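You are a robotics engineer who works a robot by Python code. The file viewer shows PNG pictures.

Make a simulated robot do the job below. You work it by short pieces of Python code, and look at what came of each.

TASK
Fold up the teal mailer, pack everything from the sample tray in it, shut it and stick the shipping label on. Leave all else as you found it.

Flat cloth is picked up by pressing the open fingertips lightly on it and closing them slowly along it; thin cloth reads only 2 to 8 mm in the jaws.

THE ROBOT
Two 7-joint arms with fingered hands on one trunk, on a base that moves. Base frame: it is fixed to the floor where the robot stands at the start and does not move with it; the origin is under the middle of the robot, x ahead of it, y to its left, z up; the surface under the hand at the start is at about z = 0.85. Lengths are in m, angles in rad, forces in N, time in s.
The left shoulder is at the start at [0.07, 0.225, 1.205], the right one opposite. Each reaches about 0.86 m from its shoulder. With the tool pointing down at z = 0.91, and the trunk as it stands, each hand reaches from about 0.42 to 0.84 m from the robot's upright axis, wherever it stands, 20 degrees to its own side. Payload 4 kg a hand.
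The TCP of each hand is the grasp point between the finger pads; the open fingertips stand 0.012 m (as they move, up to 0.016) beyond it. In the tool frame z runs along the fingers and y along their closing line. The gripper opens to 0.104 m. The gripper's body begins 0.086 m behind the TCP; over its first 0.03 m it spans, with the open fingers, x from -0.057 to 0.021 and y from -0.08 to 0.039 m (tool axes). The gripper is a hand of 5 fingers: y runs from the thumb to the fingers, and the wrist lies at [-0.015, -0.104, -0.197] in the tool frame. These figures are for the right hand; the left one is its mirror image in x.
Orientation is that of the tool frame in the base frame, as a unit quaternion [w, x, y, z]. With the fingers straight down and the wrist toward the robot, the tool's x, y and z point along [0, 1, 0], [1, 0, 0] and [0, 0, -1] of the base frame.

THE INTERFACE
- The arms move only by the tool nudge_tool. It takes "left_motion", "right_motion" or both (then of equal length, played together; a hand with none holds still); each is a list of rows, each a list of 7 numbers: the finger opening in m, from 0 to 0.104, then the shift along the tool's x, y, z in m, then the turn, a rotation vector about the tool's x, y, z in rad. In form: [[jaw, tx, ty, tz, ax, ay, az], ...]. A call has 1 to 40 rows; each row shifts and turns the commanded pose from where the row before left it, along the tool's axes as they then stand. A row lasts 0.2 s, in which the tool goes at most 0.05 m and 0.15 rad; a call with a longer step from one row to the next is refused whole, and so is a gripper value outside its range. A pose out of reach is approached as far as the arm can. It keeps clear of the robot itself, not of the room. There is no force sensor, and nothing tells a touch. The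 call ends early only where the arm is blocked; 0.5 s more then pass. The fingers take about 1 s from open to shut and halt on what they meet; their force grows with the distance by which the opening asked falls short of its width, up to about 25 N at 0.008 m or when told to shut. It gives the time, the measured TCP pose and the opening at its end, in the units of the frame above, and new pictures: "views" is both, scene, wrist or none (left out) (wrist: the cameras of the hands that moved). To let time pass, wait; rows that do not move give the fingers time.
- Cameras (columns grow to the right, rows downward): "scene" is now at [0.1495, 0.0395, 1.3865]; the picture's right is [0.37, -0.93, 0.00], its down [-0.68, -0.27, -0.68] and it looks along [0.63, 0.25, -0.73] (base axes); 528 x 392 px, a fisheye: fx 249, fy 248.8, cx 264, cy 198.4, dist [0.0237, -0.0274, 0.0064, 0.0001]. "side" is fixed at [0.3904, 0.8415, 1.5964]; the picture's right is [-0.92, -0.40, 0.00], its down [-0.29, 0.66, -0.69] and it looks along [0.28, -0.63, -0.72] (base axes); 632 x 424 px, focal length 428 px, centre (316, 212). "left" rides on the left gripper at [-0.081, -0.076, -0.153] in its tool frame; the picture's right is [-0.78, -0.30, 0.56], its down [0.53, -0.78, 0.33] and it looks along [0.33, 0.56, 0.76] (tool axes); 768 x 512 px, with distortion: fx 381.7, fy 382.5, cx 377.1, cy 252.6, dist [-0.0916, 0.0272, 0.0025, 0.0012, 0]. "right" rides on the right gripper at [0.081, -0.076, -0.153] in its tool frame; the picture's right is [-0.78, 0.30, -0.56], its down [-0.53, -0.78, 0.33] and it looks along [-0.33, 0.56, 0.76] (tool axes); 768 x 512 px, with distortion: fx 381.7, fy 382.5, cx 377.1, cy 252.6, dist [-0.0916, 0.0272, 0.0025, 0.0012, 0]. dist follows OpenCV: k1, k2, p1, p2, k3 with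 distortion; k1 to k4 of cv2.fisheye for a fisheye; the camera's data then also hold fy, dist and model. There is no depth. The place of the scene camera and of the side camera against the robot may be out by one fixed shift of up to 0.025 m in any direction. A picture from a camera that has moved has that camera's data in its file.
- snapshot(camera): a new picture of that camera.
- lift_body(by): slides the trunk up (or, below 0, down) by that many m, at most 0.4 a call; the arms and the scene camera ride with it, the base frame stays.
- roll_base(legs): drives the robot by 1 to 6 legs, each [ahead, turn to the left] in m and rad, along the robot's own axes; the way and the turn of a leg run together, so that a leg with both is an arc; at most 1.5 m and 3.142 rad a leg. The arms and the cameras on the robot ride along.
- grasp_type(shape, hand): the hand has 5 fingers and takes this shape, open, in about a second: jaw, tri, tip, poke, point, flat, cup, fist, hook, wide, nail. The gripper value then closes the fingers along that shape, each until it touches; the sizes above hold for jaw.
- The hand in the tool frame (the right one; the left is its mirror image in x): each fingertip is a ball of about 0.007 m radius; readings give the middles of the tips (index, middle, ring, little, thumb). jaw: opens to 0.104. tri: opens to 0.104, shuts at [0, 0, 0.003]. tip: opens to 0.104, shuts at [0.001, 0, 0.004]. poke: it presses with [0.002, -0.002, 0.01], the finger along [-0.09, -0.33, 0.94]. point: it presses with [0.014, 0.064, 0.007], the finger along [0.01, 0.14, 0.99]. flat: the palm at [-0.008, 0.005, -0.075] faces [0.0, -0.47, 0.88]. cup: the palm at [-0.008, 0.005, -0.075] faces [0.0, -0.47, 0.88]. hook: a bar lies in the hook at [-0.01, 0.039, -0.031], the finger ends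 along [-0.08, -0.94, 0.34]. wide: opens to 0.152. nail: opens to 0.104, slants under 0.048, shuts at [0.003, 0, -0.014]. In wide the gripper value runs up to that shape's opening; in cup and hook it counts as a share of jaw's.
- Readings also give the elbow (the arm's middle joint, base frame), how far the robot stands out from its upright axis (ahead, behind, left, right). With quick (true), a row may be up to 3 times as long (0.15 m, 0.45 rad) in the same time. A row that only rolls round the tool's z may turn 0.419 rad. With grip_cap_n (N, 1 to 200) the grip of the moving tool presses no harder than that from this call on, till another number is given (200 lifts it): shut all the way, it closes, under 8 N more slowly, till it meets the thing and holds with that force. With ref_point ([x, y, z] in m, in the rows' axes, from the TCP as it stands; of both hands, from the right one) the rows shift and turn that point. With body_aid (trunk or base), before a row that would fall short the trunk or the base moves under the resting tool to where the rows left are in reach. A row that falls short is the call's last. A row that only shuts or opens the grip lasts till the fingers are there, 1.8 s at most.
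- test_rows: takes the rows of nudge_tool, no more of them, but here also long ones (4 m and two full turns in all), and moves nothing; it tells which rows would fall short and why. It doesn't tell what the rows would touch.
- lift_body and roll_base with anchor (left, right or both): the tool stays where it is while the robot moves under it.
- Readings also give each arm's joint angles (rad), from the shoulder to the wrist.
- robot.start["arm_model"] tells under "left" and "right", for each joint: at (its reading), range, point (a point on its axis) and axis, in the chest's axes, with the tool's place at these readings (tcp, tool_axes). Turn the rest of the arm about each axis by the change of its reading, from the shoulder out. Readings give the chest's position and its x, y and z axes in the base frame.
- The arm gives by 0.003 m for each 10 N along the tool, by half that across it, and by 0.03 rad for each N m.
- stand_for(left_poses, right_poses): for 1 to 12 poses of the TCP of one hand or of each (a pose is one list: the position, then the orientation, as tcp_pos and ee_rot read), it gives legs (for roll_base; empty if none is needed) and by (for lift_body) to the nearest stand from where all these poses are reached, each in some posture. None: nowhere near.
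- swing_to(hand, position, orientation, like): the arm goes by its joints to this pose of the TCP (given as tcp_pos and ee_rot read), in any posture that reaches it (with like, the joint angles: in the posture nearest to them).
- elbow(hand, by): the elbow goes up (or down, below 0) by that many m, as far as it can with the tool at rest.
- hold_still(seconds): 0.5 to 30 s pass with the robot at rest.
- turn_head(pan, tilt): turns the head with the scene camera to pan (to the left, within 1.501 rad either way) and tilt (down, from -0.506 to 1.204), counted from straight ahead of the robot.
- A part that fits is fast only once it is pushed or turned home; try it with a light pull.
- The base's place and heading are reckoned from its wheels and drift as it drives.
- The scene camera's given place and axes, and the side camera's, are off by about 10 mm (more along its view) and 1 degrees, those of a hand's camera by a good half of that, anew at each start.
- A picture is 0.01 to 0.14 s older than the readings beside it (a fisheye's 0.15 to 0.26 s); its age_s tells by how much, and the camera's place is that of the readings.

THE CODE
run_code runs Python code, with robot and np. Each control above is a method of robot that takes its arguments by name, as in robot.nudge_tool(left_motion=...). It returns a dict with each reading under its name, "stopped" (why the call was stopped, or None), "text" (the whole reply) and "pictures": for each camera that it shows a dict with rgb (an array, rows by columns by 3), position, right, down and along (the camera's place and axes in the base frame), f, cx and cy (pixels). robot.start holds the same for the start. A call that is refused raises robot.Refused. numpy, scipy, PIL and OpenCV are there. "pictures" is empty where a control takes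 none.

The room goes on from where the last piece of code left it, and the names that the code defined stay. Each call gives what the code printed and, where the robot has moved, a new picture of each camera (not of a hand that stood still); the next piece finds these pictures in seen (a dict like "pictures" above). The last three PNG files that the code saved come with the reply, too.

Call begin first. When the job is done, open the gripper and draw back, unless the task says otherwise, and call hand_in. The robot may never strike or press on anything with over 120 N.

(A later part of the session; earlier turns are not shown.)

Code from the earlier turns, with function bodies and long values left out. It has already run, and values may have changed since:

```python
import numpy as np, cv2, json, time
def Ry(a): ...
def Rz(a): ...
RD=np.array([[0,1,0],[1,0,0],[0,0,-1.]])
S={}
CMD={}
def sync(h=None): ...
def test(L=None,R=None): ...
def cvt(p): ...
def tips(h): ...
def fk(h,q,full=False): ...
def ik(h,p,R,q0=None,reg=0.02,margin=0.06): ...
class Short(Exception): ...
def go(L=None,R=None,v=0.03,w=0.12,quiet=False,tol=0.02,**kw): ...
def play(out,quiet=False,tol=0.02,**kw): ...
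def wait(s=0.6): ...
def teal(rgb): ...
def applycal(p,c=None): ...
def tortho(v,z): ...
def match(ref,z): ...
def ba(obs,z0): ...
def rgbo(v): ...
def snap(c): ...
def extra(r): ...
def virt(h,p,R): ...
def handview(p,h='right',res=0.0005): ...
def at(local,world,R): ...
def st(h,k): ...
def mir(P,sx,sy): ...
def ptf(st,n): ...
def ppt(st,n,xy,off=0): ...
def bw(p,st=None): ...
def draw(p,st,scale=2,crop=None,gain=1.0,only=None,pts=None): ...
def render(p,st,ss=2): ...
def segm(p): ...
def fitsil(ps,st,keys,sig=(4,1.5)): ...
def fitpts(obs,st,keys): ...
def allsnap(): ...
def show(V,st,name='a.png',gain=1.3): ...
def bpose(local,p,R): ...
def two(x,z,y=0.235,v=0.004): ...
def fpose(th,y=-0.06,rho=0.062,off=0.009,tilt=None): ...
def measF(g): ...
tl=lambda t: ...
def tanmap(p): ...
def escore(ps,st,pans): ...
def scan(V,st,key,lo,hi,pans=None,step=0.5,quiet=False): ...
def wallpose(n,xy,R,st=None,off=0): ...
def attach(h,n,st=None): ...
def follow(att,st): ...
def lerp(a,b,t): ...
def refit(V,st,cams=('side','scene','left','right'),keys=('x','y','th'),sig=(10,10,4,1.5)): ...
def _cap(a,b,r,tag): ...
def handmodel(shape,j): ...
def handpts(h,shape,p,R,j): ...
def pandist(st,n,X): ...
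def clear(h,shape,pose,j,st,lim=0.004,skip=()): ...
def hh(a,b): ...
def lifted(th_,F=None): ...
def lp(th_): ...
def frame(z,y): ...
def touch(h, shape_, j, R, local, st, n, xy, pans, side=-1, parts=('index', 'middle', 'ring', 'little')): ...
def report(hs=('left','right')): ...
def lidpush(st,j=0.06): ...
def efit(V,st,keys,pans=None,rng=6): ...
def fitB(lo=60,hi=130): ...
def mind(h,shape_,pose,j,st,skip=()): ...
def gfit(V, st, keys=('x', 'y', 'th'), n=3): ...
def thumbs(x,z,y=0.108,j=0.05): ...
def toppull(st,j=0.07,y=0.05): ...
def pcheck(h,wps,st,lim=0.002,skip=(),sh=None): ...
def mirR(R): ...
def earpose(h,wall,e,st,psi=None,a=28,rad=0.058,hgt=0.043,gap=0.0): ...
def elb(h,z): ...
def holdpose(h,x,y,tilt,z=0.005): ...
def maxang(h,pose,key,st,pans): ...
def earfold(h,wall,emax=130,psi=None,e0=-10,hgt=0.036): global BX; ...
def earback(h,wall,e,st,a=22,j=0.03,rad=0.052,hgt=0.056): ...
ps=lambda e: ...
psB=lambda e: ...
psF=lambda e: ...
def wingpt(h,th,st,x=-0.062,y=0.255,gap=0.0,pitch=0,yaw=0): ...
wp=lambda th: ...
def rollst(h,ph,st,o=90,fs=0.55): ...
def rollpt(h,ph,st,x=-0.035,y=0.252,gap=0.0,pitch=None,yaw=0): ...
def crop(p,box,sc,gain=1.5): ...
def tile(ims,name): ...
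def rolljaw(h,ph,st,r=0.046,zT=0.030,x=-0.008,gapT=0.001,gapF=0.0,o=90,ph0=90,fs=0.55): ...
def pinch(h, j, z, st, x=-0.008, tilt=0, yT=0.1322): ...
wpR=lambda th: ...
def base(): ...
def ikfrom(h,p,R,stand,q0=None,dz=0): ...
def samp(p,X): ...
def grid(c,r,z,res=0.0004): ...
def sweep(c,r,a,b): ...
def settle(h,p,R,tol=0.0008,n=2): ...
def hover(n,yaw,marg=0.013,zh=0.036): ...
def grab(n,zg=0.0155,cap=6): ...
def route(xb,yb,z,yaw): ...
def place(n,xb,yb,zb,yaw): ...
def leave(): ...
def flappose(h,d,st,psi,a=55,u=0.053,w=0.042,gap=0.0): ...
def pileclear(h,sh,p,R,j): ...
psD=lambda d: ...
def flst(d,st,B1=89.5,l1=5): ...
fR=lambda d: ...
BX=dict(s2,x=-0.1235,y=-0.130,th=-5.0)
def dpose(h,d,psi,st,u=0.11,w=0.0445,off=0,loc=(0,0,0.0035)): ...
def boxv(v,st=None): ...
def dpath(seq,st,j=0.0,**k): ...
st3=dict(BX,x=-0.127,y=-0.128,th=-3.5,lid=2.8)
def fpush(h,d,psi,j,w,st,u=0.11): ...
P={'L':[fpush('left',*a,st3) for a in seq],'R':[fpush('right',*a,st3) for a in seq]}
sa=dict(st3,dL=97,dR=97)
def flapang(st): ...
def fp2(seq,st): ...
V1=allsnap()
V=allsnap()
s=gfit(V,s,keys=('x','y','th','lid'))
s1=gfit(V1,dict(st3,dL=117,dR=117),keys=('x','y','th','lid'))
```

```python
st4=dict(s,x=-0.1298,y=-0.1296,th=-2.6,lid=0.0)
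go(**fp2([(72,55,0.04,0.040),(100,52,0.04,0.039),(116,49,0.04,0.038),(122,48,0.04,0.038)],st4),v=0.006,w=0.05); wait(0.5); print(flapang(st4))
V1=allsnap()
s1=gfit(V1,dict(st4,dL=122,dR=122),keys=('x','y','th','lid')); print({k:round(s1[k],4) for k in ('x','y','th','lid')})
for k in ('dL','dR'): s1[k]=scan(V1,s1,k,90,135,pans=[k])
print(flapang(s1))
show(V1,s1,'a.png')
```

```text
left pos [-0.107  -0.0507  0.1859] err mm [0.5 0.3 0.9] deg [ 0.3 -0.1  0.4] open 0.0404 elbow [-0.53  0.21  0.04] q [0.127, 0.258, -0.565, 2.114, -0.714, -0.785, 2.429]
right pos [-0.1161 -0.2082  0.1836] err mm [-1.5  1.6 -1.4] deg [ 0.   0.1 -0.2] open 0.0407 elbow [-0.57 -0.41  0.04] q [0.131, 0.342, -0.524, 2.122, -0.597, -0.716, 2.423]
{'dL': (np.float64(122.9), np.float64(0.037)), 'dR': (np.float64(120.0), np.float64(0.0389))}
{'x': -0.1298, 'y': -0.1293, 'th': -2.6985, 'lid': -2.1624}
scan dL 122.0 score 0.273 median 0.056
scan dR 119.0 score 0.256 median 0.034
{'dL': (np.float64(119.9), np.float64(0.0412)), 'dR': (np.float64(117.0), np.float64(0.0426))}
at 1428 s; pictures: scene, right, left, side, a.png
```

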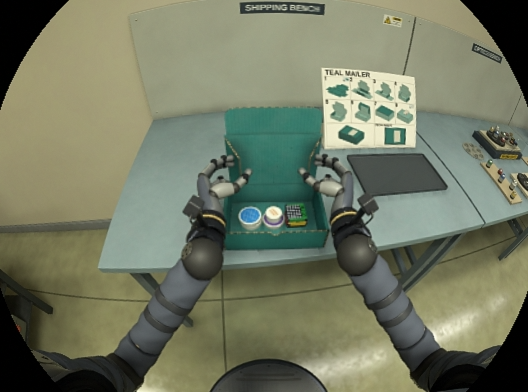

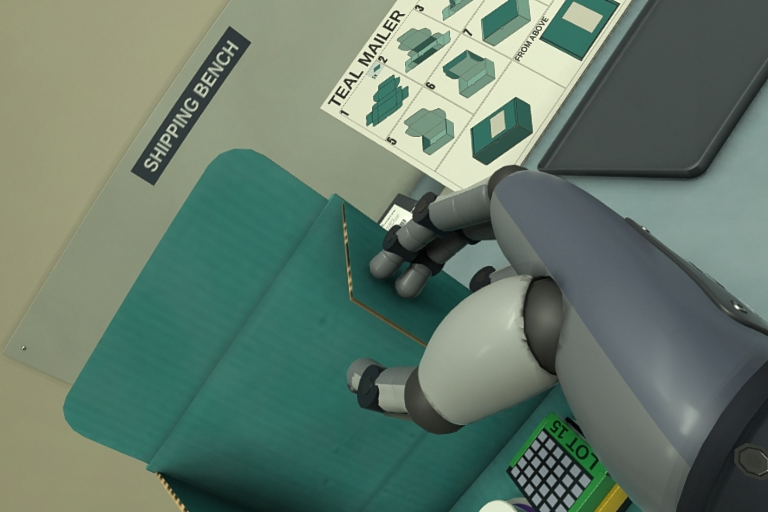

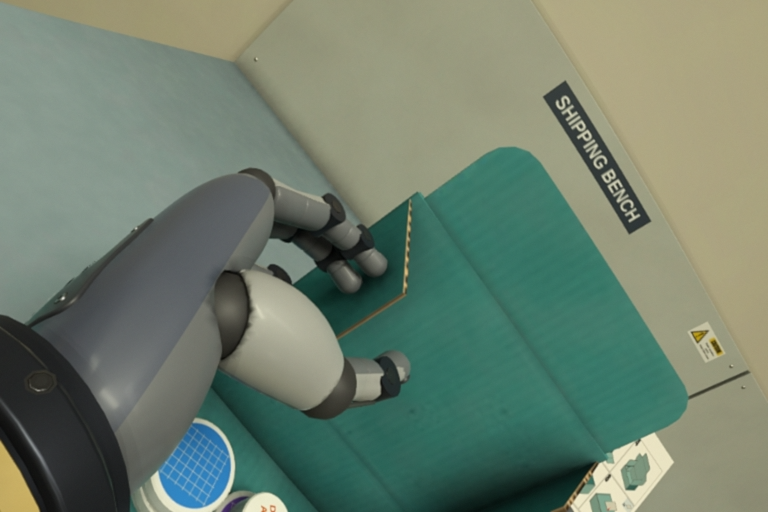

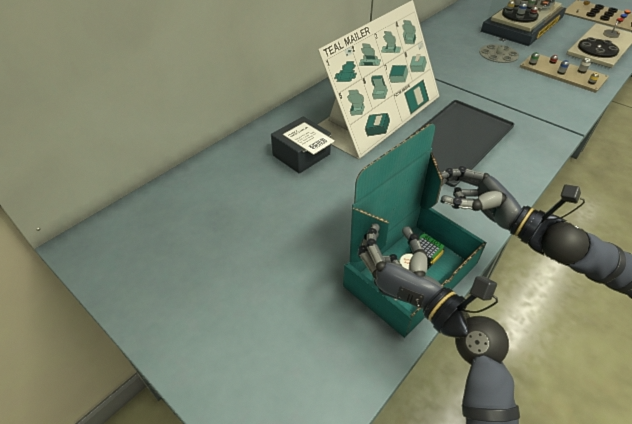

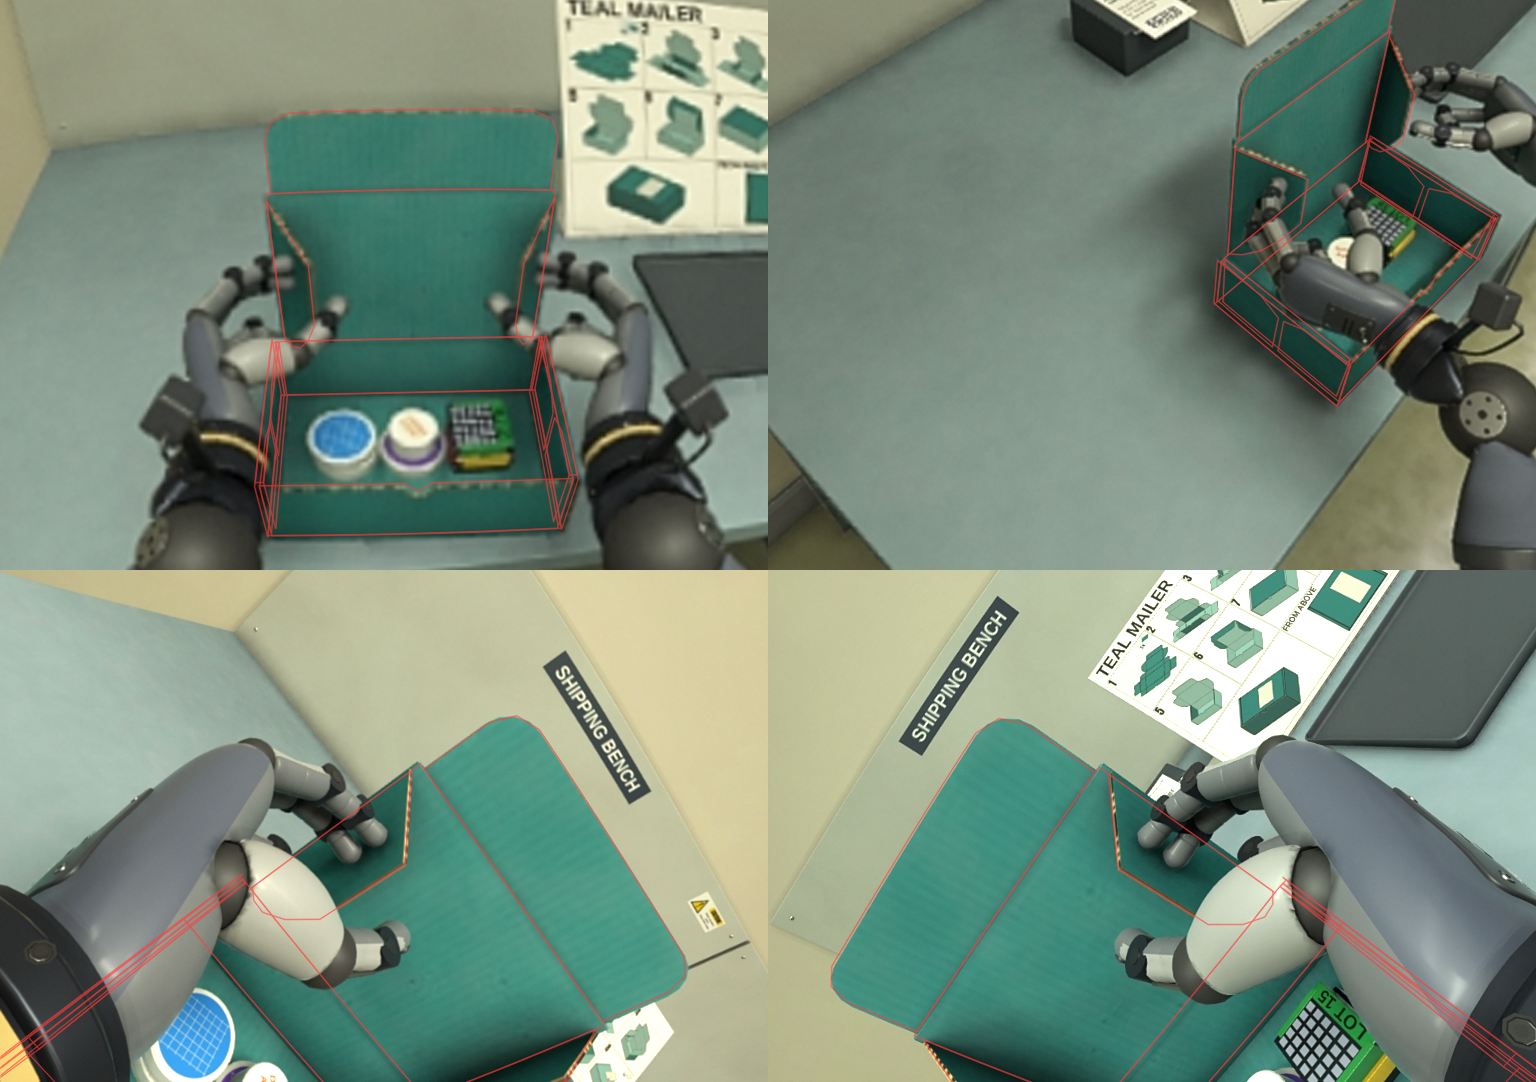

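```python
go(L=[fpush('left',125,48,0.04,0.038,st4)],R=[fpush('right',128,48,0.04,0.038,st4)],v=0.003,w=0.04); wait(0.5)
V1=allsnap()
s1=gfit(V1,dict(s1,dL=124,dR=124),keys=('x','y','th','lid')); print({k:round(s1[k],4) for k in ('x','y','th','lid')})
for k in ('dL','dR'): s1[k]=scan(V1,s1,k,90,135,pans=[k])
go(**fp2([(105,52,0.04,0.039),(88,54,0.04,0.040),(70,55,0.05,0.042)],st4),v=0.005,w=0.05); wait(1.0)
V=allsnap()
s=gfit(V,dict(s1,dL=87,dR=87),keys=('x','y','th','lid')); print({k:round(s[k],4) for k in ('x','y','th','lid')})
for k in ('dL','dR'): s[k]=scan(V,s,k,60,120,pans=[k])
show(V,s,'a.png')
```

```text
left pos [-0.1066 -0.0533  0.1839] err mm [ 0.1 -0.4 -1.1] deg [ 0.2 -0.   0. ] open 0.0399 elbow [-0.52  0.21  0.04] q [0.131, 0.251, -0.567, 2.108, -0.716, -0.784, 2.429]
right pos [-0.1147 -0.2071  0.1845] err mm [-1.9 -0.9 -0.5] deg [ 0.   0.1 -0.2] open 0.0392 elbow [-0.57 -0.41  0.04] q [0.136, 0.33, -0.527, 2.114, -0.599, -0.717, 2.417]
{'x': -0.1284, 'y': -0.1296, 'th': -2.8712, 'lid': -3.6331}
scan dL 121.0 score 0.229 median 0.058
scan dR 122.5 score 0.246 median 0.035
left pos [-0.107  -0.0236  0.1845] err mm [ 0.5 -1.3 -0.5] deg [ 0.1  0.  -0.1] open 0.0491 elbow [-0.54  0.2   0.03] q [0.084, 0.222, -0.525, 2.136, -0.806, -0.841, 2.443]
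right pos [-0.1171 -0.2385  0.185 ] err mm [0.2 0.  0. ] deg [-0.3  0.1  0.1] open 0.0484 elbow [-0.58 -0.41  0.04] q [0.091, 0.307, -0.475, 2.142, -0.679, -0.775, 2.433]
{'x': -0.1286, 'y': -0.1292, 'th': -2.8065, 'lid': -0.7446}
scan dL 90.5 score 0.227 median 0.027
scan dR 88.5 score 0.147 median 0.016
at 1433 s; pictures: scene, right, left, side, a.png
```

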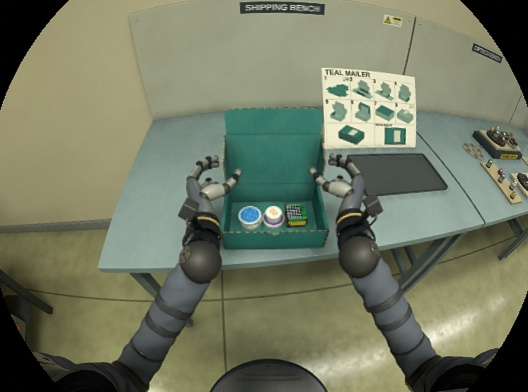

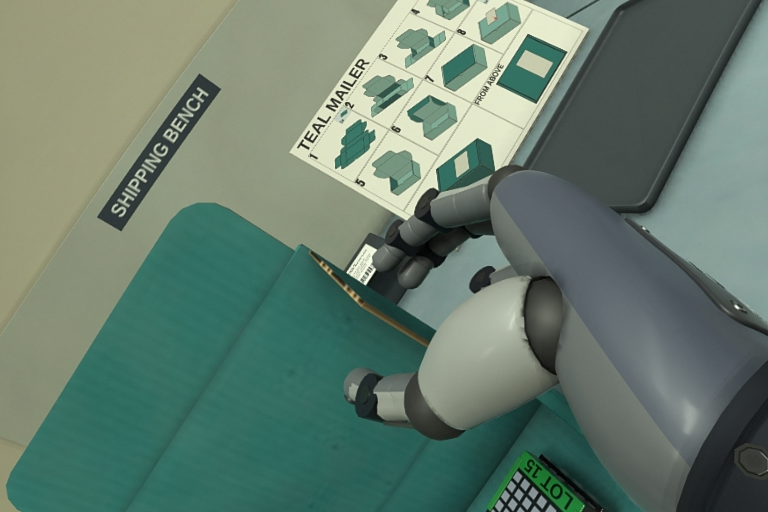

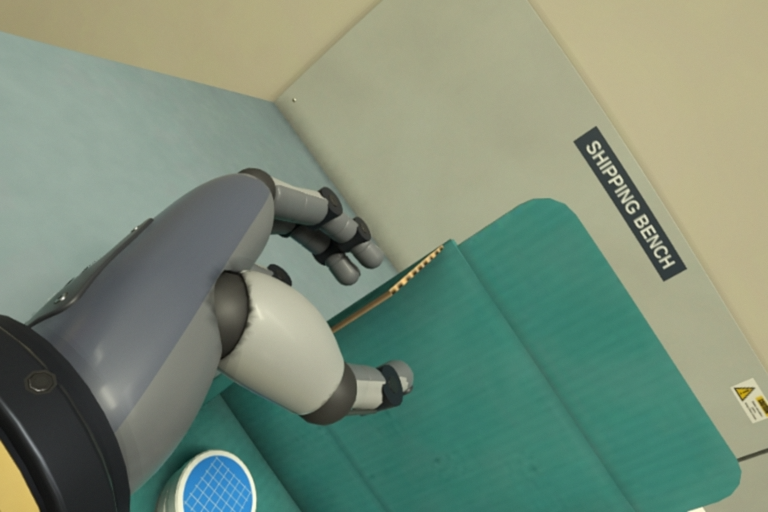

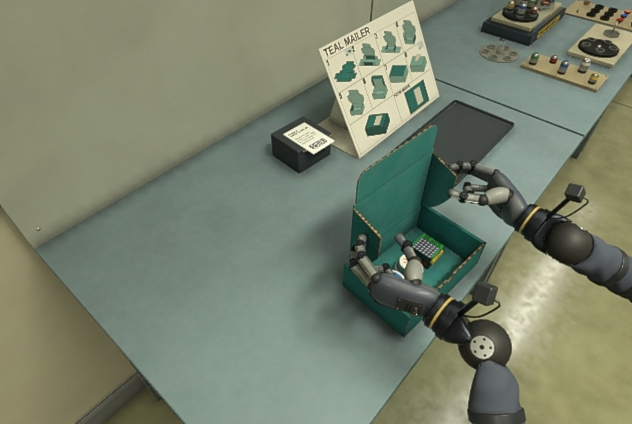

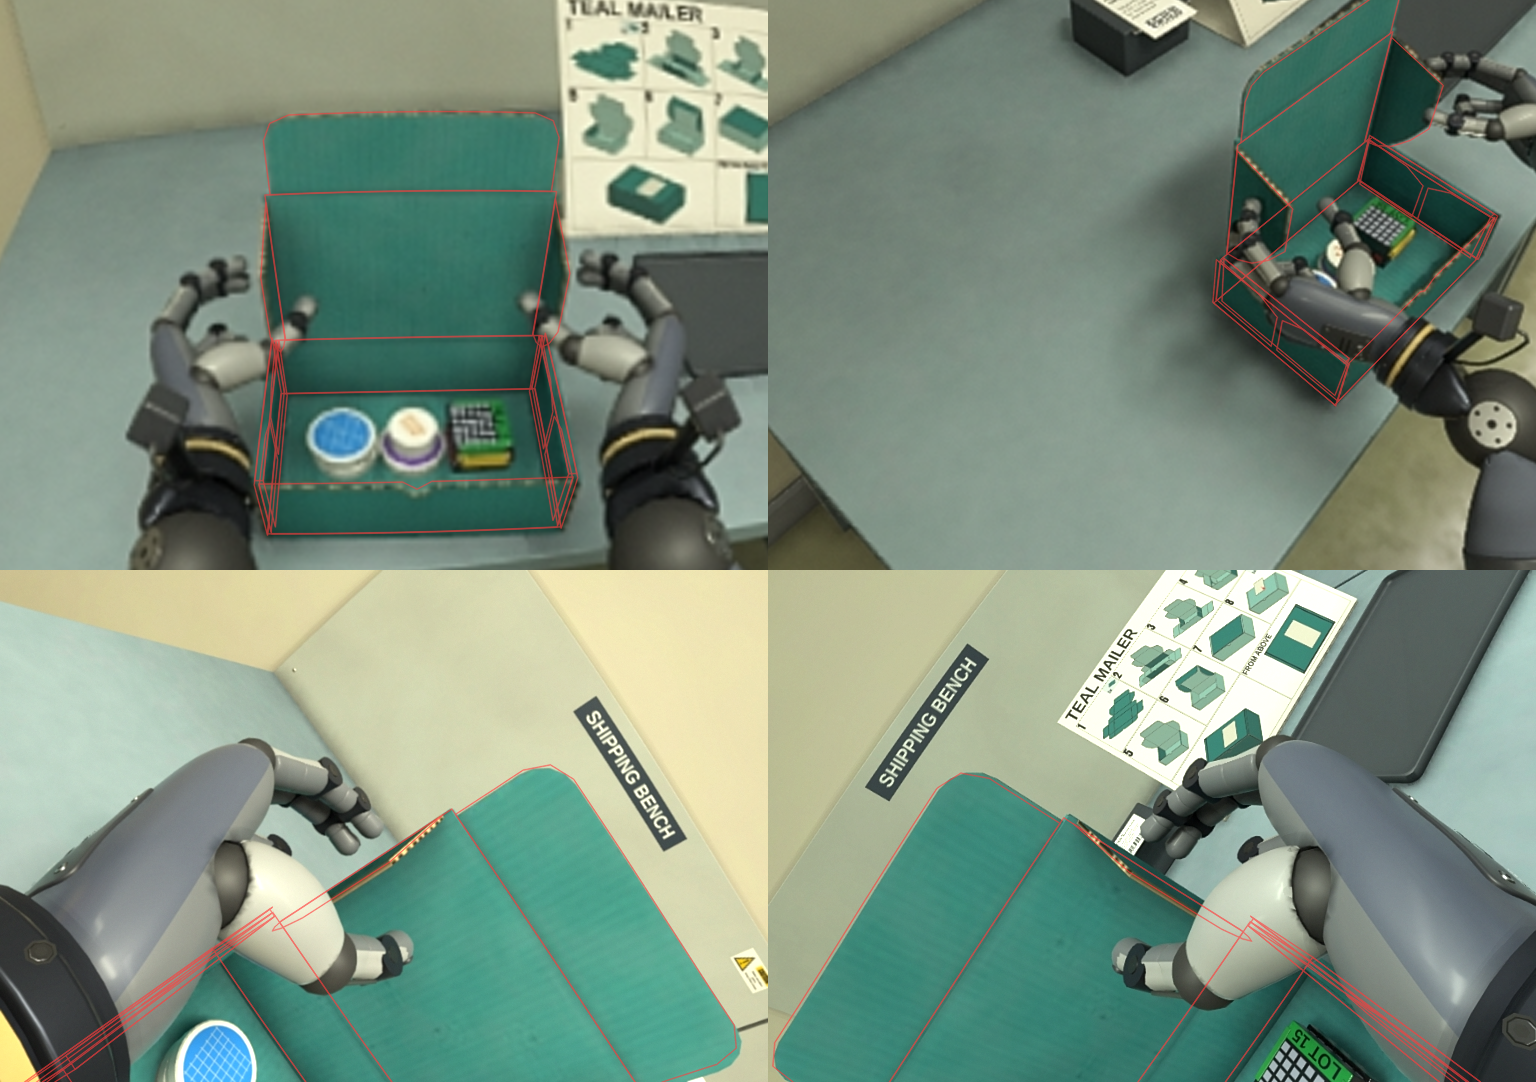

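```python
BX.update(s)
W={}
for h,sg in [('left',1),('right',-1)]:
    p,R,j=CMD[h]
    W['L' if h=='left' else 'R']=[(p+boxv([-0.035,sg*0.005,0]),R,0.06),(p+boxv([-0.06,sg*0.10,0.01]),R,0.06)]
print(pcheck('left',W['L'],BX,0.004),pcheck('right',W['R'],BX,0.004))
go(**W,v=0.015)
def lst(alpha,tau,st): return dict(st,lid=180-alpha-st['B'],tuck=tau)
def tpose(alpha,tau,theta,j,st,w=0.047,y=0.0,push=False,yaw=0):
    s2=lst(alpha,tau,st); R=Rz(st['th']+yaw)@Ry(-theta)@RD
    if push: return (at((0,j/2+0.007,0.0035),ppt(s2,'tuck',(0.3058+w,y),-0.0075),R),R,j)
    return (at((0,0,0.0035),ppt(s2,'tuck',(0.3058+w,y),0),R),R,j)
q=S['right_joint angles']
for a in [(90,0,20,0),(88,3,36,0),(79,25,68,0),(75,50,78,0),(75,78,80,0)]:
    p,R,j=tpose(*a,BX); q,e1,e2=ik('right',p,R,q); print(a,np.round(p,3),np.round(q,2),round(e1,4),round(e2,3),clear('right','tri',(p,R),j,lst(a[0],a[1],BX),0.004))
for a in [(75,85,75,0.03),(75,100,65,0.04),(55,88,55,0.04),(32,88,45,0.04),(26,105,45,0.04),(21,105,45,0.04)]:
    p,R,j=tpose(*a,BX,push=True,w=0.045); q,e1,e2=ik('right',p,R,q); print(a,np.round(p,3),np.round(q,2),round(e1,4),round(e2,3),clear('right','tri',(p,R),j,lst(a[0],a[1],BX),0.006))
```

```text
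{} {}
left pos [-0.1636  0.0804  0.1957] err mm [-1.2 -0.1  0.7] deg [ 0.1  0.  -0.1] open 0.0583 elbow [-0.61  0.3   0.07] q [-0.183, 0.522, -0.297, 2.395, -0.66, -0.782, 2.543]
right pos [-0.1837 -0.3351  0.195 ] err mm [-1.7  0.3  0. ] deg [-0.3  0.1  0.1] open 0.0596 elbow [-0.66 -0.49  0.08] q [-0.185, 0.606, -0.211, 2.354, -0.534, -0.682, 2.557]
(90, 0, 20, 0) [-0.052 -0.133  0.28 ] [ 1.16  0.13 -0.82  1.74  0.23 -1.73  0.84] 0.0 0.019 ['index-tuck -0', 'indextip-tuck -3', 'middle-tuck 1', 'middletip-tuck -3', 'thumbtip-tuck -1']
(88, 3, 36, 0) [-0.063 -0.132  0.28 ] [ 1.06  0.22 -0.94  1.93 -0.03 -1.61  0.94] 0.0 0.003 ['index-tuck -4', 'indextip-tuck -4', 'middle-tuck -2', 'middletip-tuck -4', 'thumbtip-tuck -1']
(79, 25, 68, 0) [-0.111 -0.13   0.266] [ 0.89  0.37 -1.27  2.09 -0.79 -1.44  1.29] 0.0 0.009 ['index-tuck -4', 'indextip-tuck -4', 'middle-tuck -3', 'middletip-tuck -4', 'thumbtip-tuck -1']
(75, 50, 78, 0) [-0.137 -0.129  0.245] [ 0.82  0.4  -1.41  2.06 -1.1  -1.45  1.44] 0.0 0.004 ['index-tuck 2', 'indextip-tuck -3', 'middle-tuck 3', 'middletip-tuck -3', 'thumbtip-tuck -1']
(75, 78, 80, 0) [-0.141 -0.129  0.223] [ 0.79  0.41 -1.45  2.01 -1.2  -1.45  1.52] 0.0 0.001 ['indextip-tuck -3', 'middletip-tuck -3', 'thumbtip-tuck -1']
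(75, 85, 75, 0.03) [-0.146 -0.128  0.204] [ 0.76  0.41 -1.45  2.03 -1.13 -1.46  1.49] 0.0 0.001 ['indextip-tuck -2', 'middletip-tuck -2']
(75, 100, 65, 0.04) [-0.149 -0.128  0.19 ] [ 0.76  0.4  -1.4   2.1  -0.94 -1.49  1.39] 0.0 0.002 ['indextip-tuck -2', 'middletip-tuck -2']
(55, 88, 55, 0.04) [-0.199 -0.126  0.164] [ 0.68  0.39 -1.42  2.24 -0.85 -1.62  1.27] 0.0 0.002 ['indextip-tuck -2', 'middletip-tuck -2']
(32, 88, 45, 0.04) [-0.234 -0.124  0.108] [ 0.59  0.39 -1.45  2.26 -0.79 -1.68  1.28] 0.0 0.0 ['index-tuck 4', 'indextip-tuck -2', 'middletip-tuck -2']
(26, 105, 45, 0.04) [-0.227 -0.124  0.084] [ 0.57  0.41 -1.46  2.2  -0.81 -1.62  1.34] 0.0 0.001 ['index-tuck -1', 'indextip-tuck -1', 'middle-tuck 1', 'middletip-tuck -1']
(21, 105, 45, 0.04) [-0.228 -0.124  0.071] [ 0.56  0.41 -1.48  2.17 -0.83 -1.61  1.38] 0.0 0.0 ['indextip-F 5', 'middletip-F 3', 'index-tuck -3', 'indextip-tuck -2', 'middle-tuck -1', 'middletip-tuck -1']
at 1435 s; pictures: scene, right, left, side
```

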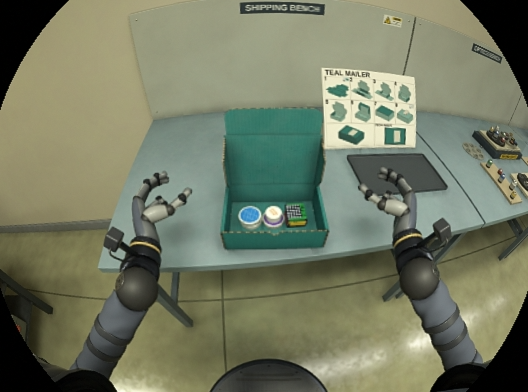

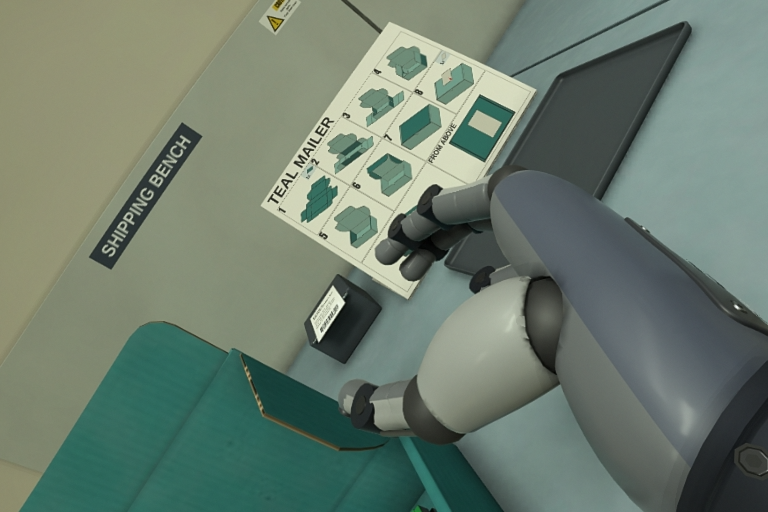

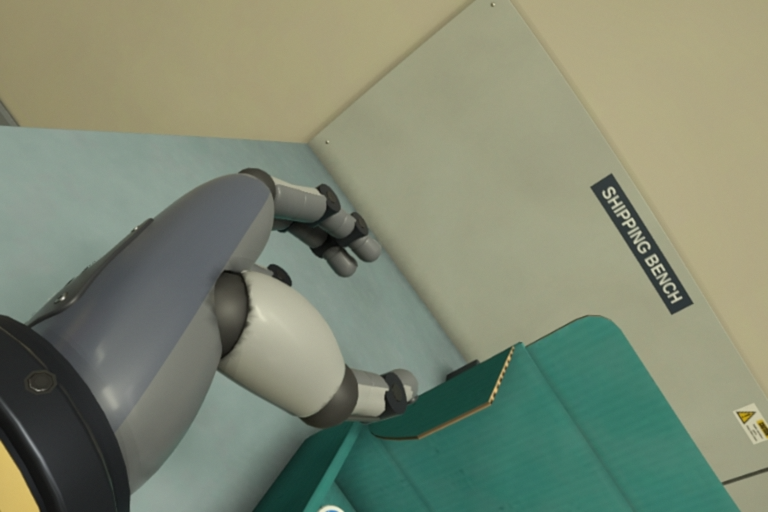

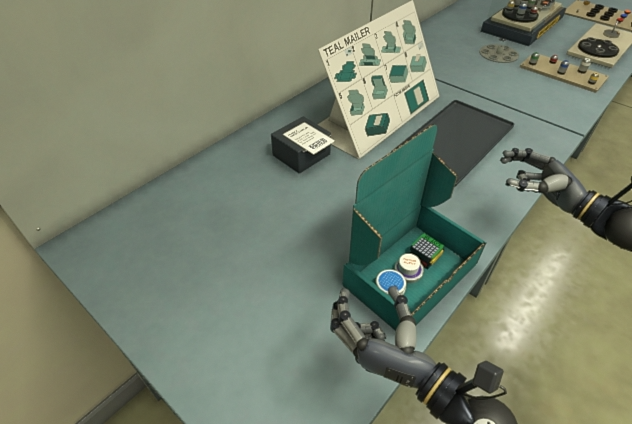

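```python
p0,R0,_=tpose(90,0,18,0.05,BX)
up=np.array([0,0,1.])
wps=[(np.array([-0.19,-0.32,0.33]),Rz(BX['th'])@Ry(-50)@RD,0.05),(p0+np.array([-0.02,-0.02,0.075]),R0,0.05),(p0+np.array([-0.005,0,0.05]),R0,0.05)]
print(pcheck('right',wps,BX,0.015)); print(test(R=wps))
go(R=wps)
V=allsnap(); s=gfit(V,BX,keys=('x','y','th','lid')); print({k:round(s[k],4) for k in ('x','y','th','lid')}); show(V,s,'a.png')
```

```text
{}
right hand would fall short: row 1, 2 (row 1: joint 4 at its end (1 is at the shoulder); short by 0.079 m and 0.908 rad; another posture of the arm reaches the last pose; with body_aid the robot looks for a place from which the rows are in reach)
right fingertips at the last pose, as now bent (base frame): [[0.502, 0.249, 1.188], [0.495, 0.233, 1.188], [0.433, 0.241, 1.23], [0.426, 0.232, 1.237], [0.432, 0.269, 1.166]]
NOTE: ['right hand out of reach, approached as far as the arm can: row 7 (row 7: joint 4 at its end (1 is at the shoulder); short by 0.011 m and 0.105 rad)']
right pos [-0.1844 -0.3303  0.2517] err mm [-127.1 -197.4  -78.6] deg [ 48.  -35.  -16.1] open 0.0555 elbow [-0.6  -0.58  0.16] q [0.129, 0.963, -0.38, 2.51, -0.305, -1.021, 2.046]
Traceback (most recent call last):
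  File "code170", line 5, in <module>
    go(R=wps)
    ~~^^^^^^^
Short: None
at 1437 s; pictures: scene, right, side
```

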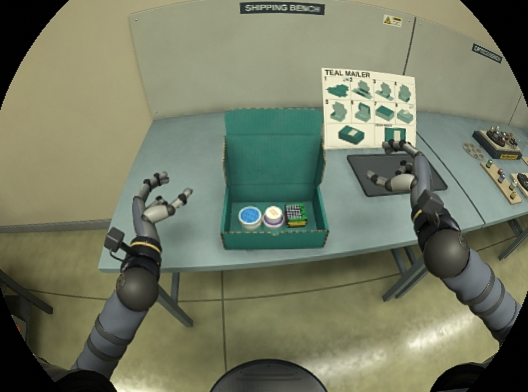

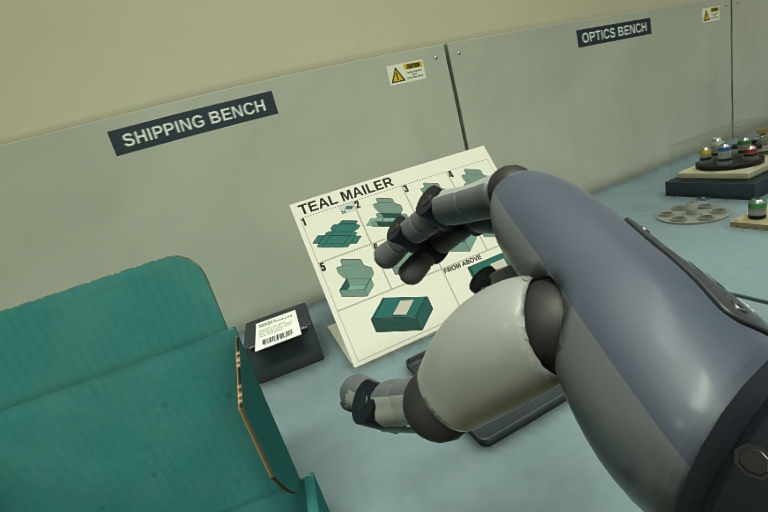

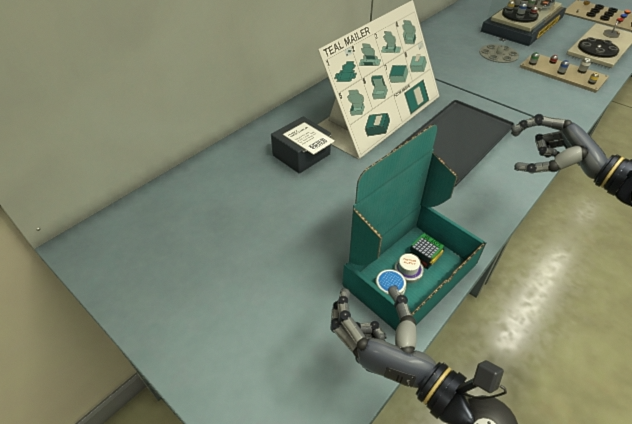

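```python
sync()
def tgo(L=None,R=None,**k):
    t=test(L=L,R=R)
    if 'every row is in reach' not in t:
        print('NOT MOVED:',t[:600]); return False
    go(L=L,R=R,**k); return True
pc,Rc,_=CMD['right']
wps=[(np.array([-0.08,-0.36,0.29]),Rc,0.05),(np.array([-0.04,-0.33,0.35]),Rz(BX['th'])@Ry(-35)@RD,0.05),(p0+np.array([0.0,-0.02,0.07]),R0,0.05),(p0+np.array([-0.005,0,0.05]),R0,0.05)]
print(pcheck('right',wps,BX,0.015))
if tgo(R=wps):
    V=allsnap(); s=gfit(V,BX,keys=('x','y','th','lid')); print({k:round(s[k],4) for k in ('x','y','th','lid')}); show(V,s,'a.png')
```

```text
{}
right pos [-0.0581 -0.1305  0.3309] err mm [-0.9  2.4  0.6] deg [0.3 0.1 0.2] open 0.0501 elbow [-0.3  -0.4   0.33] q [1.484, 0.239, -1.04, 1.672, 0.586, -1.712, 1.042]
{'x': -0.1287, 'y': -0.1306, 'th': -2.7605, 'lid': -0.9418}
at 1441 s; pictures: scene, right, side, a.png
```

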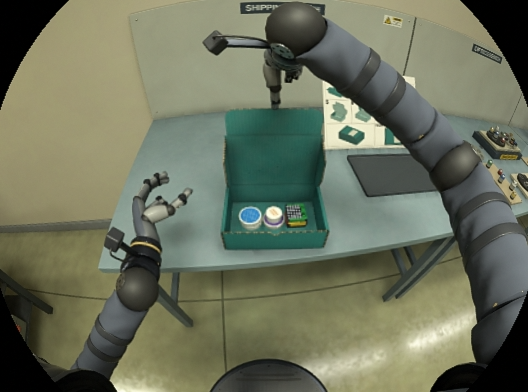

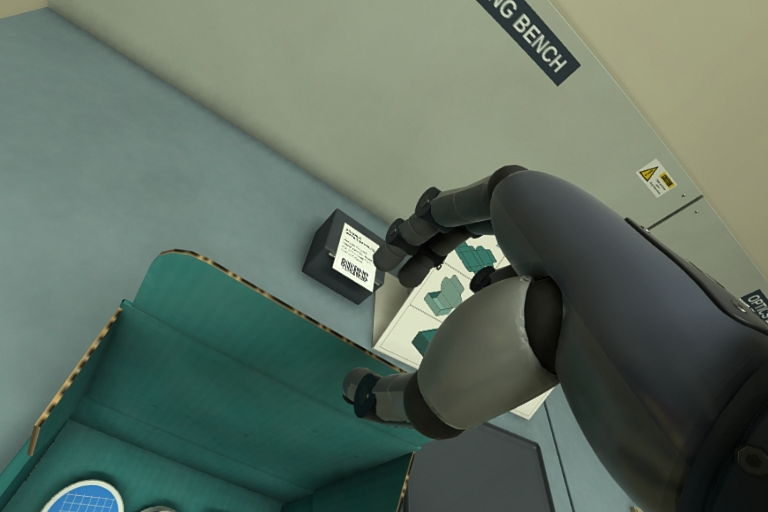

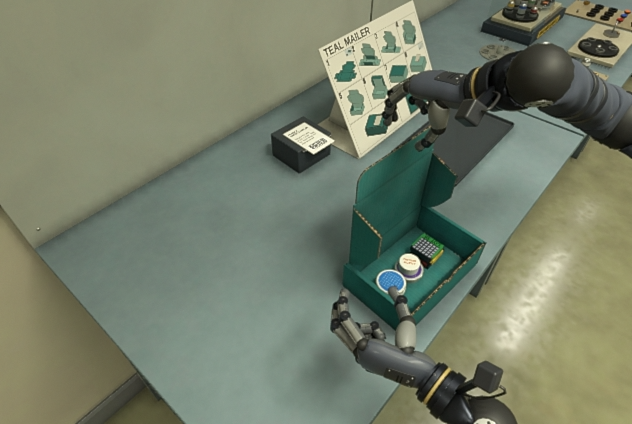

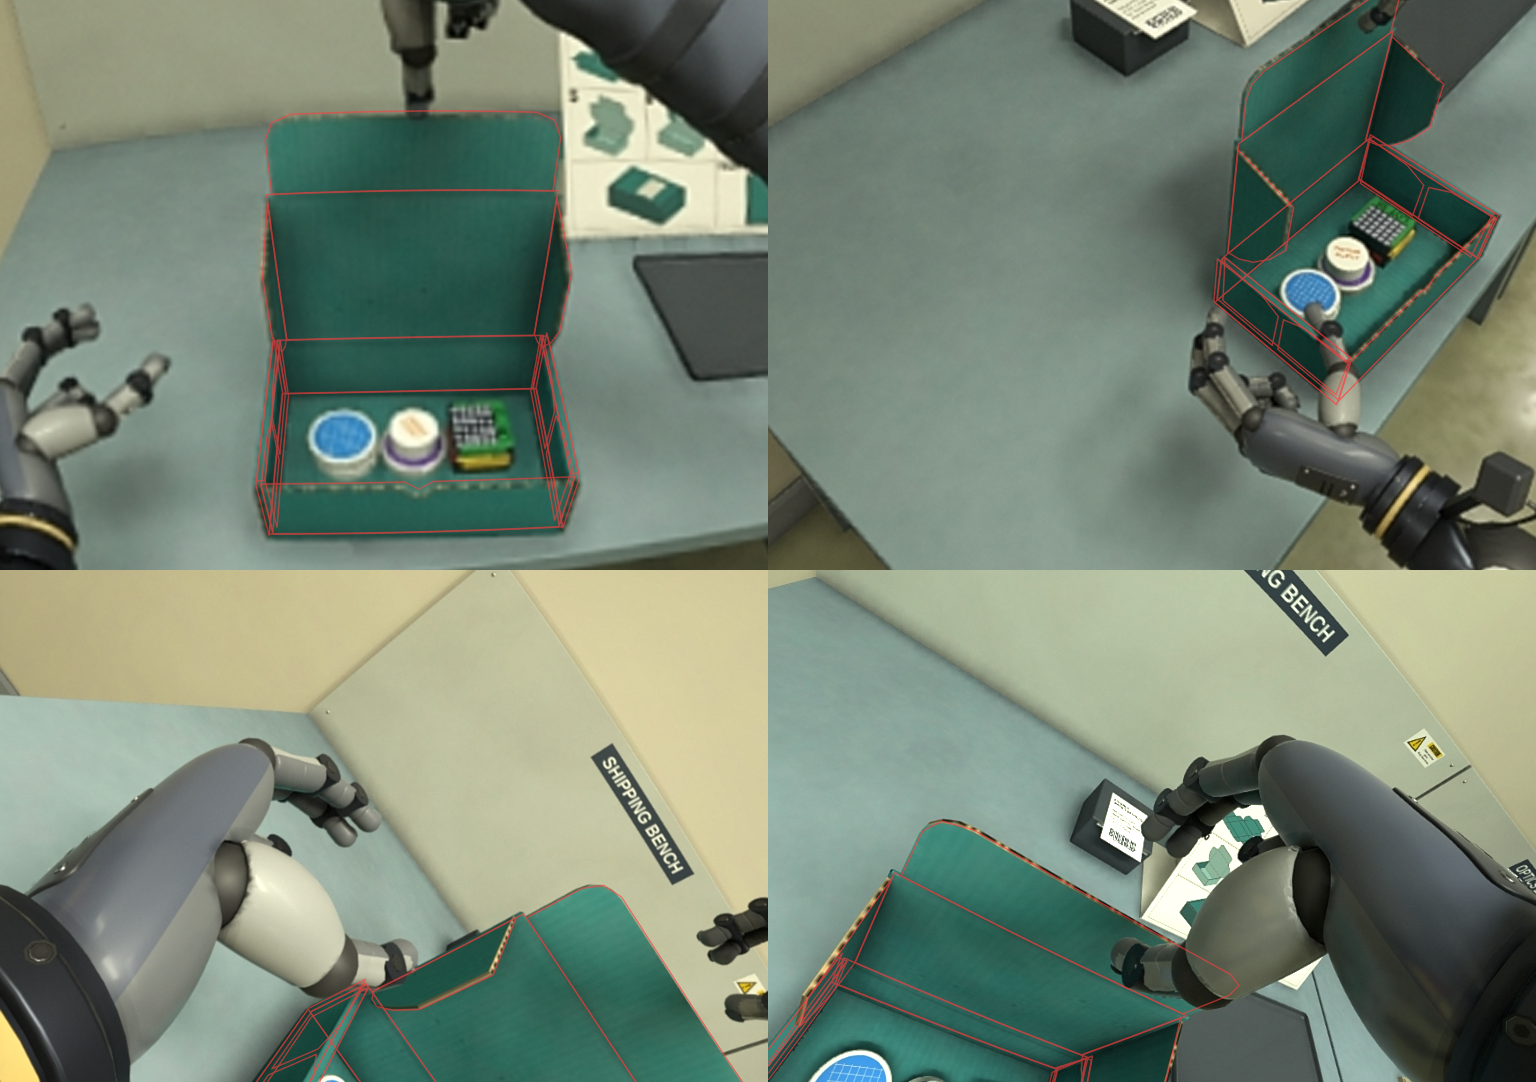

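```python
BX.update(s)
a0=180-BX['B']-BX['lid']; print(a0)
seq=[(a0,0,18,0),(88.5,2,34,0),(84,12,51,0),(79,25,68,0),(76,50,78,0),(75,78,82,0)]
print(test(R=[tpose(*a,BX) for a in seq]+[tpose(*a,BX,push=True,w=0.045) for a in [(75,85,78,0.03),(75,100,70,0.04),(55,88,65,0.04),(32,88,65,0.04),(26,105,65,0.04),(21,105,65,0.04)]])[:300])
go(R=[tpose(a0,0,18,0.05,BX)],v=0.012); wait(0.5)
go(R=[tpose(a0,0,18,0.015,BX)],quiet=True); go(R=[tpose(a0,0,18,0.0,BX)],grip_cap_n=200); wait(0.5)
go(R=[tpose(*a,BX) for a in seq[1:4]],v=0.004,w=0.04); wait(0.5); report(('right',))
V=allsnap(); show(V,lst(79,25,BX),'a.png')
```

```text
89.9418
every row is in reach
right fingertips at the last pose, as now bent (base frame): [[0.332, 0.32, 0.942], [0.325, 0.304, 0.942], [0.255, 0.316, 0.932], [0.245, 0.308, 0.933], [0.303, 0.323, 0.884]]
right pos [-0.0519 -0.1325  0.28  ] err mm [ 0.7  1.8 -0.3] deg [0.3 0.1 0.2] open 0.0501 elbow [-0.31 -0.4   0.3 ] q [1.384, 0.269, -1.084, 1.712, 0.513, -1.651, 1.075]
right pos [-0.0528 -0.1305  0.2816] err mm [-0.3  3.8  1.3] deg [0.2 0.2 0.1] open 0.0 elbow [-0.31 -0.4   0.3 ] q [1.386, 0.267, -1.082, 1.709, 0.517, -1.655, 1.075]
right pos [-0.1113 -0.1303  0.2677] err mm [0.1 1.1 1.2] deg [ 0.1  0.6 -0.1] open 0.0 elbow [-0.34 -0.45  0.24] q [1.175, 0.41, -1.55, 2.101, -0.639, -1.632, 1.492]
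right pos [-0.1113 -0.1304  0.2676] err mm [0.2 1.1 1.1] deg [ 0.1  0.5 -0.2] open 0.0 elbow [-0.34 -0.44  0.23] q [1.175, 0.41, -1.55, 2.101, -0.639, -1.632, 1.492]
at 1453 s; pictures: scene, right, side, a.png
```

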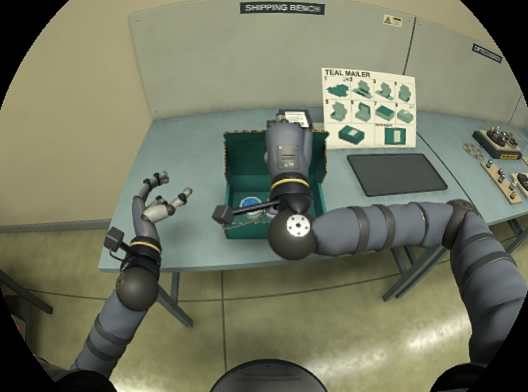

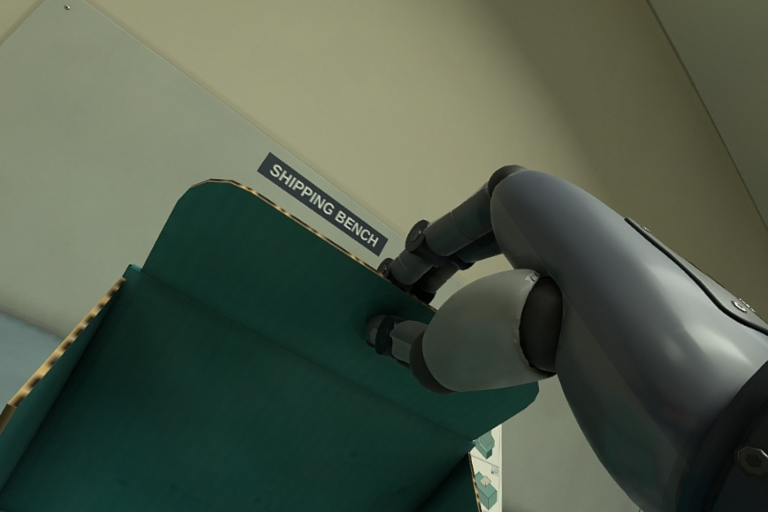

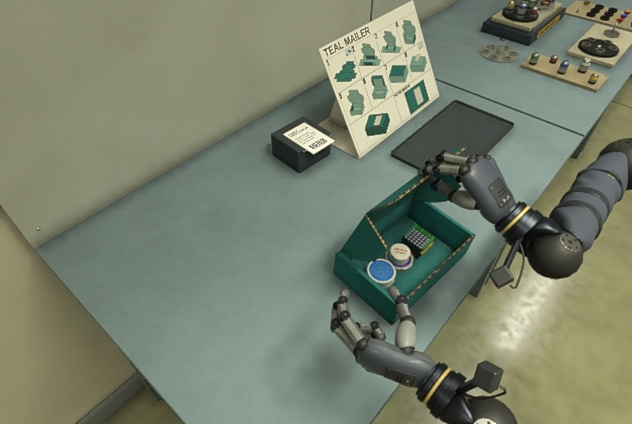

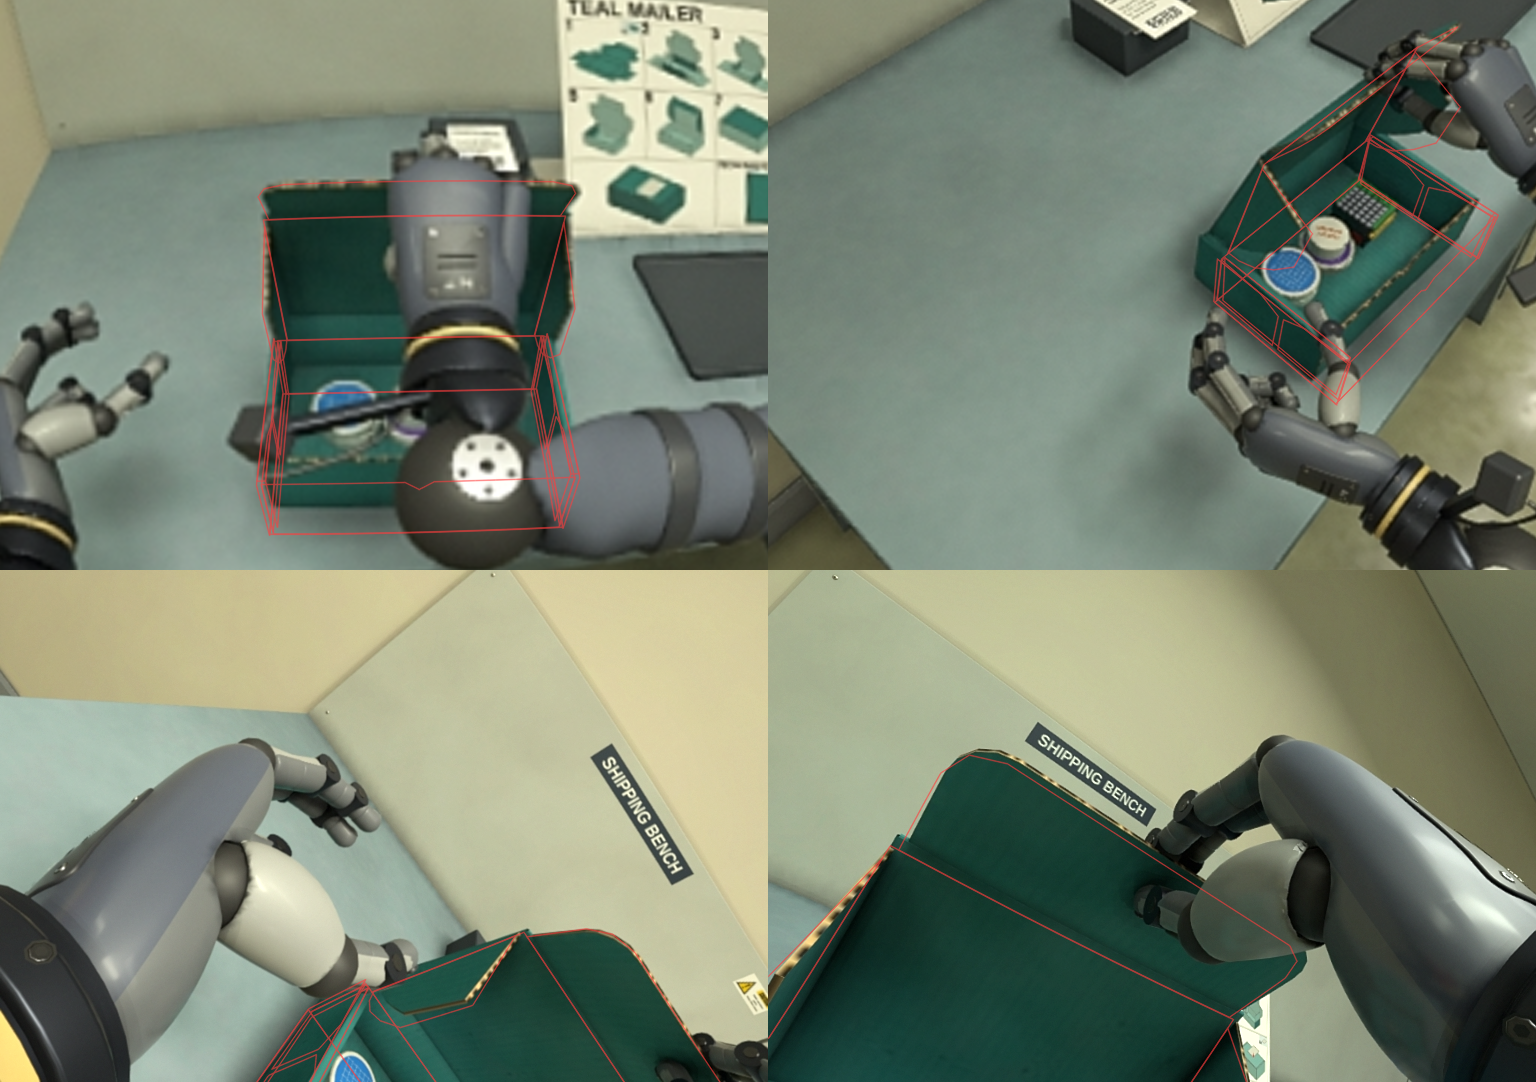

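```python
s=dict(lst(70,16,BX),x=BX['x']+0.026)
s=gfit(V,s,keys=('x','y','th','lid','tuck')); print({k:round(s[k],4) for k in ('x','y','th','lid','tuck')})
show(V,s,'a.png')
R_,t_=ptf(s,'tuck'); print(np.round((tips('right')[[0,1,4]]-t_)@R_,4))
```

```text
{'x': -0.0975, 'y': -0.1365, 'th': -2.5531, 'lid': 18.8602, 'tuck': 33.6507}
[[ 0.3625  0.0119 -0.0222]
 [ 0.3634 -0.0031 -0.0214]
 [ 0.3626  0.0038 -0.0092]]
at 1453 s; pictures: a.png
```

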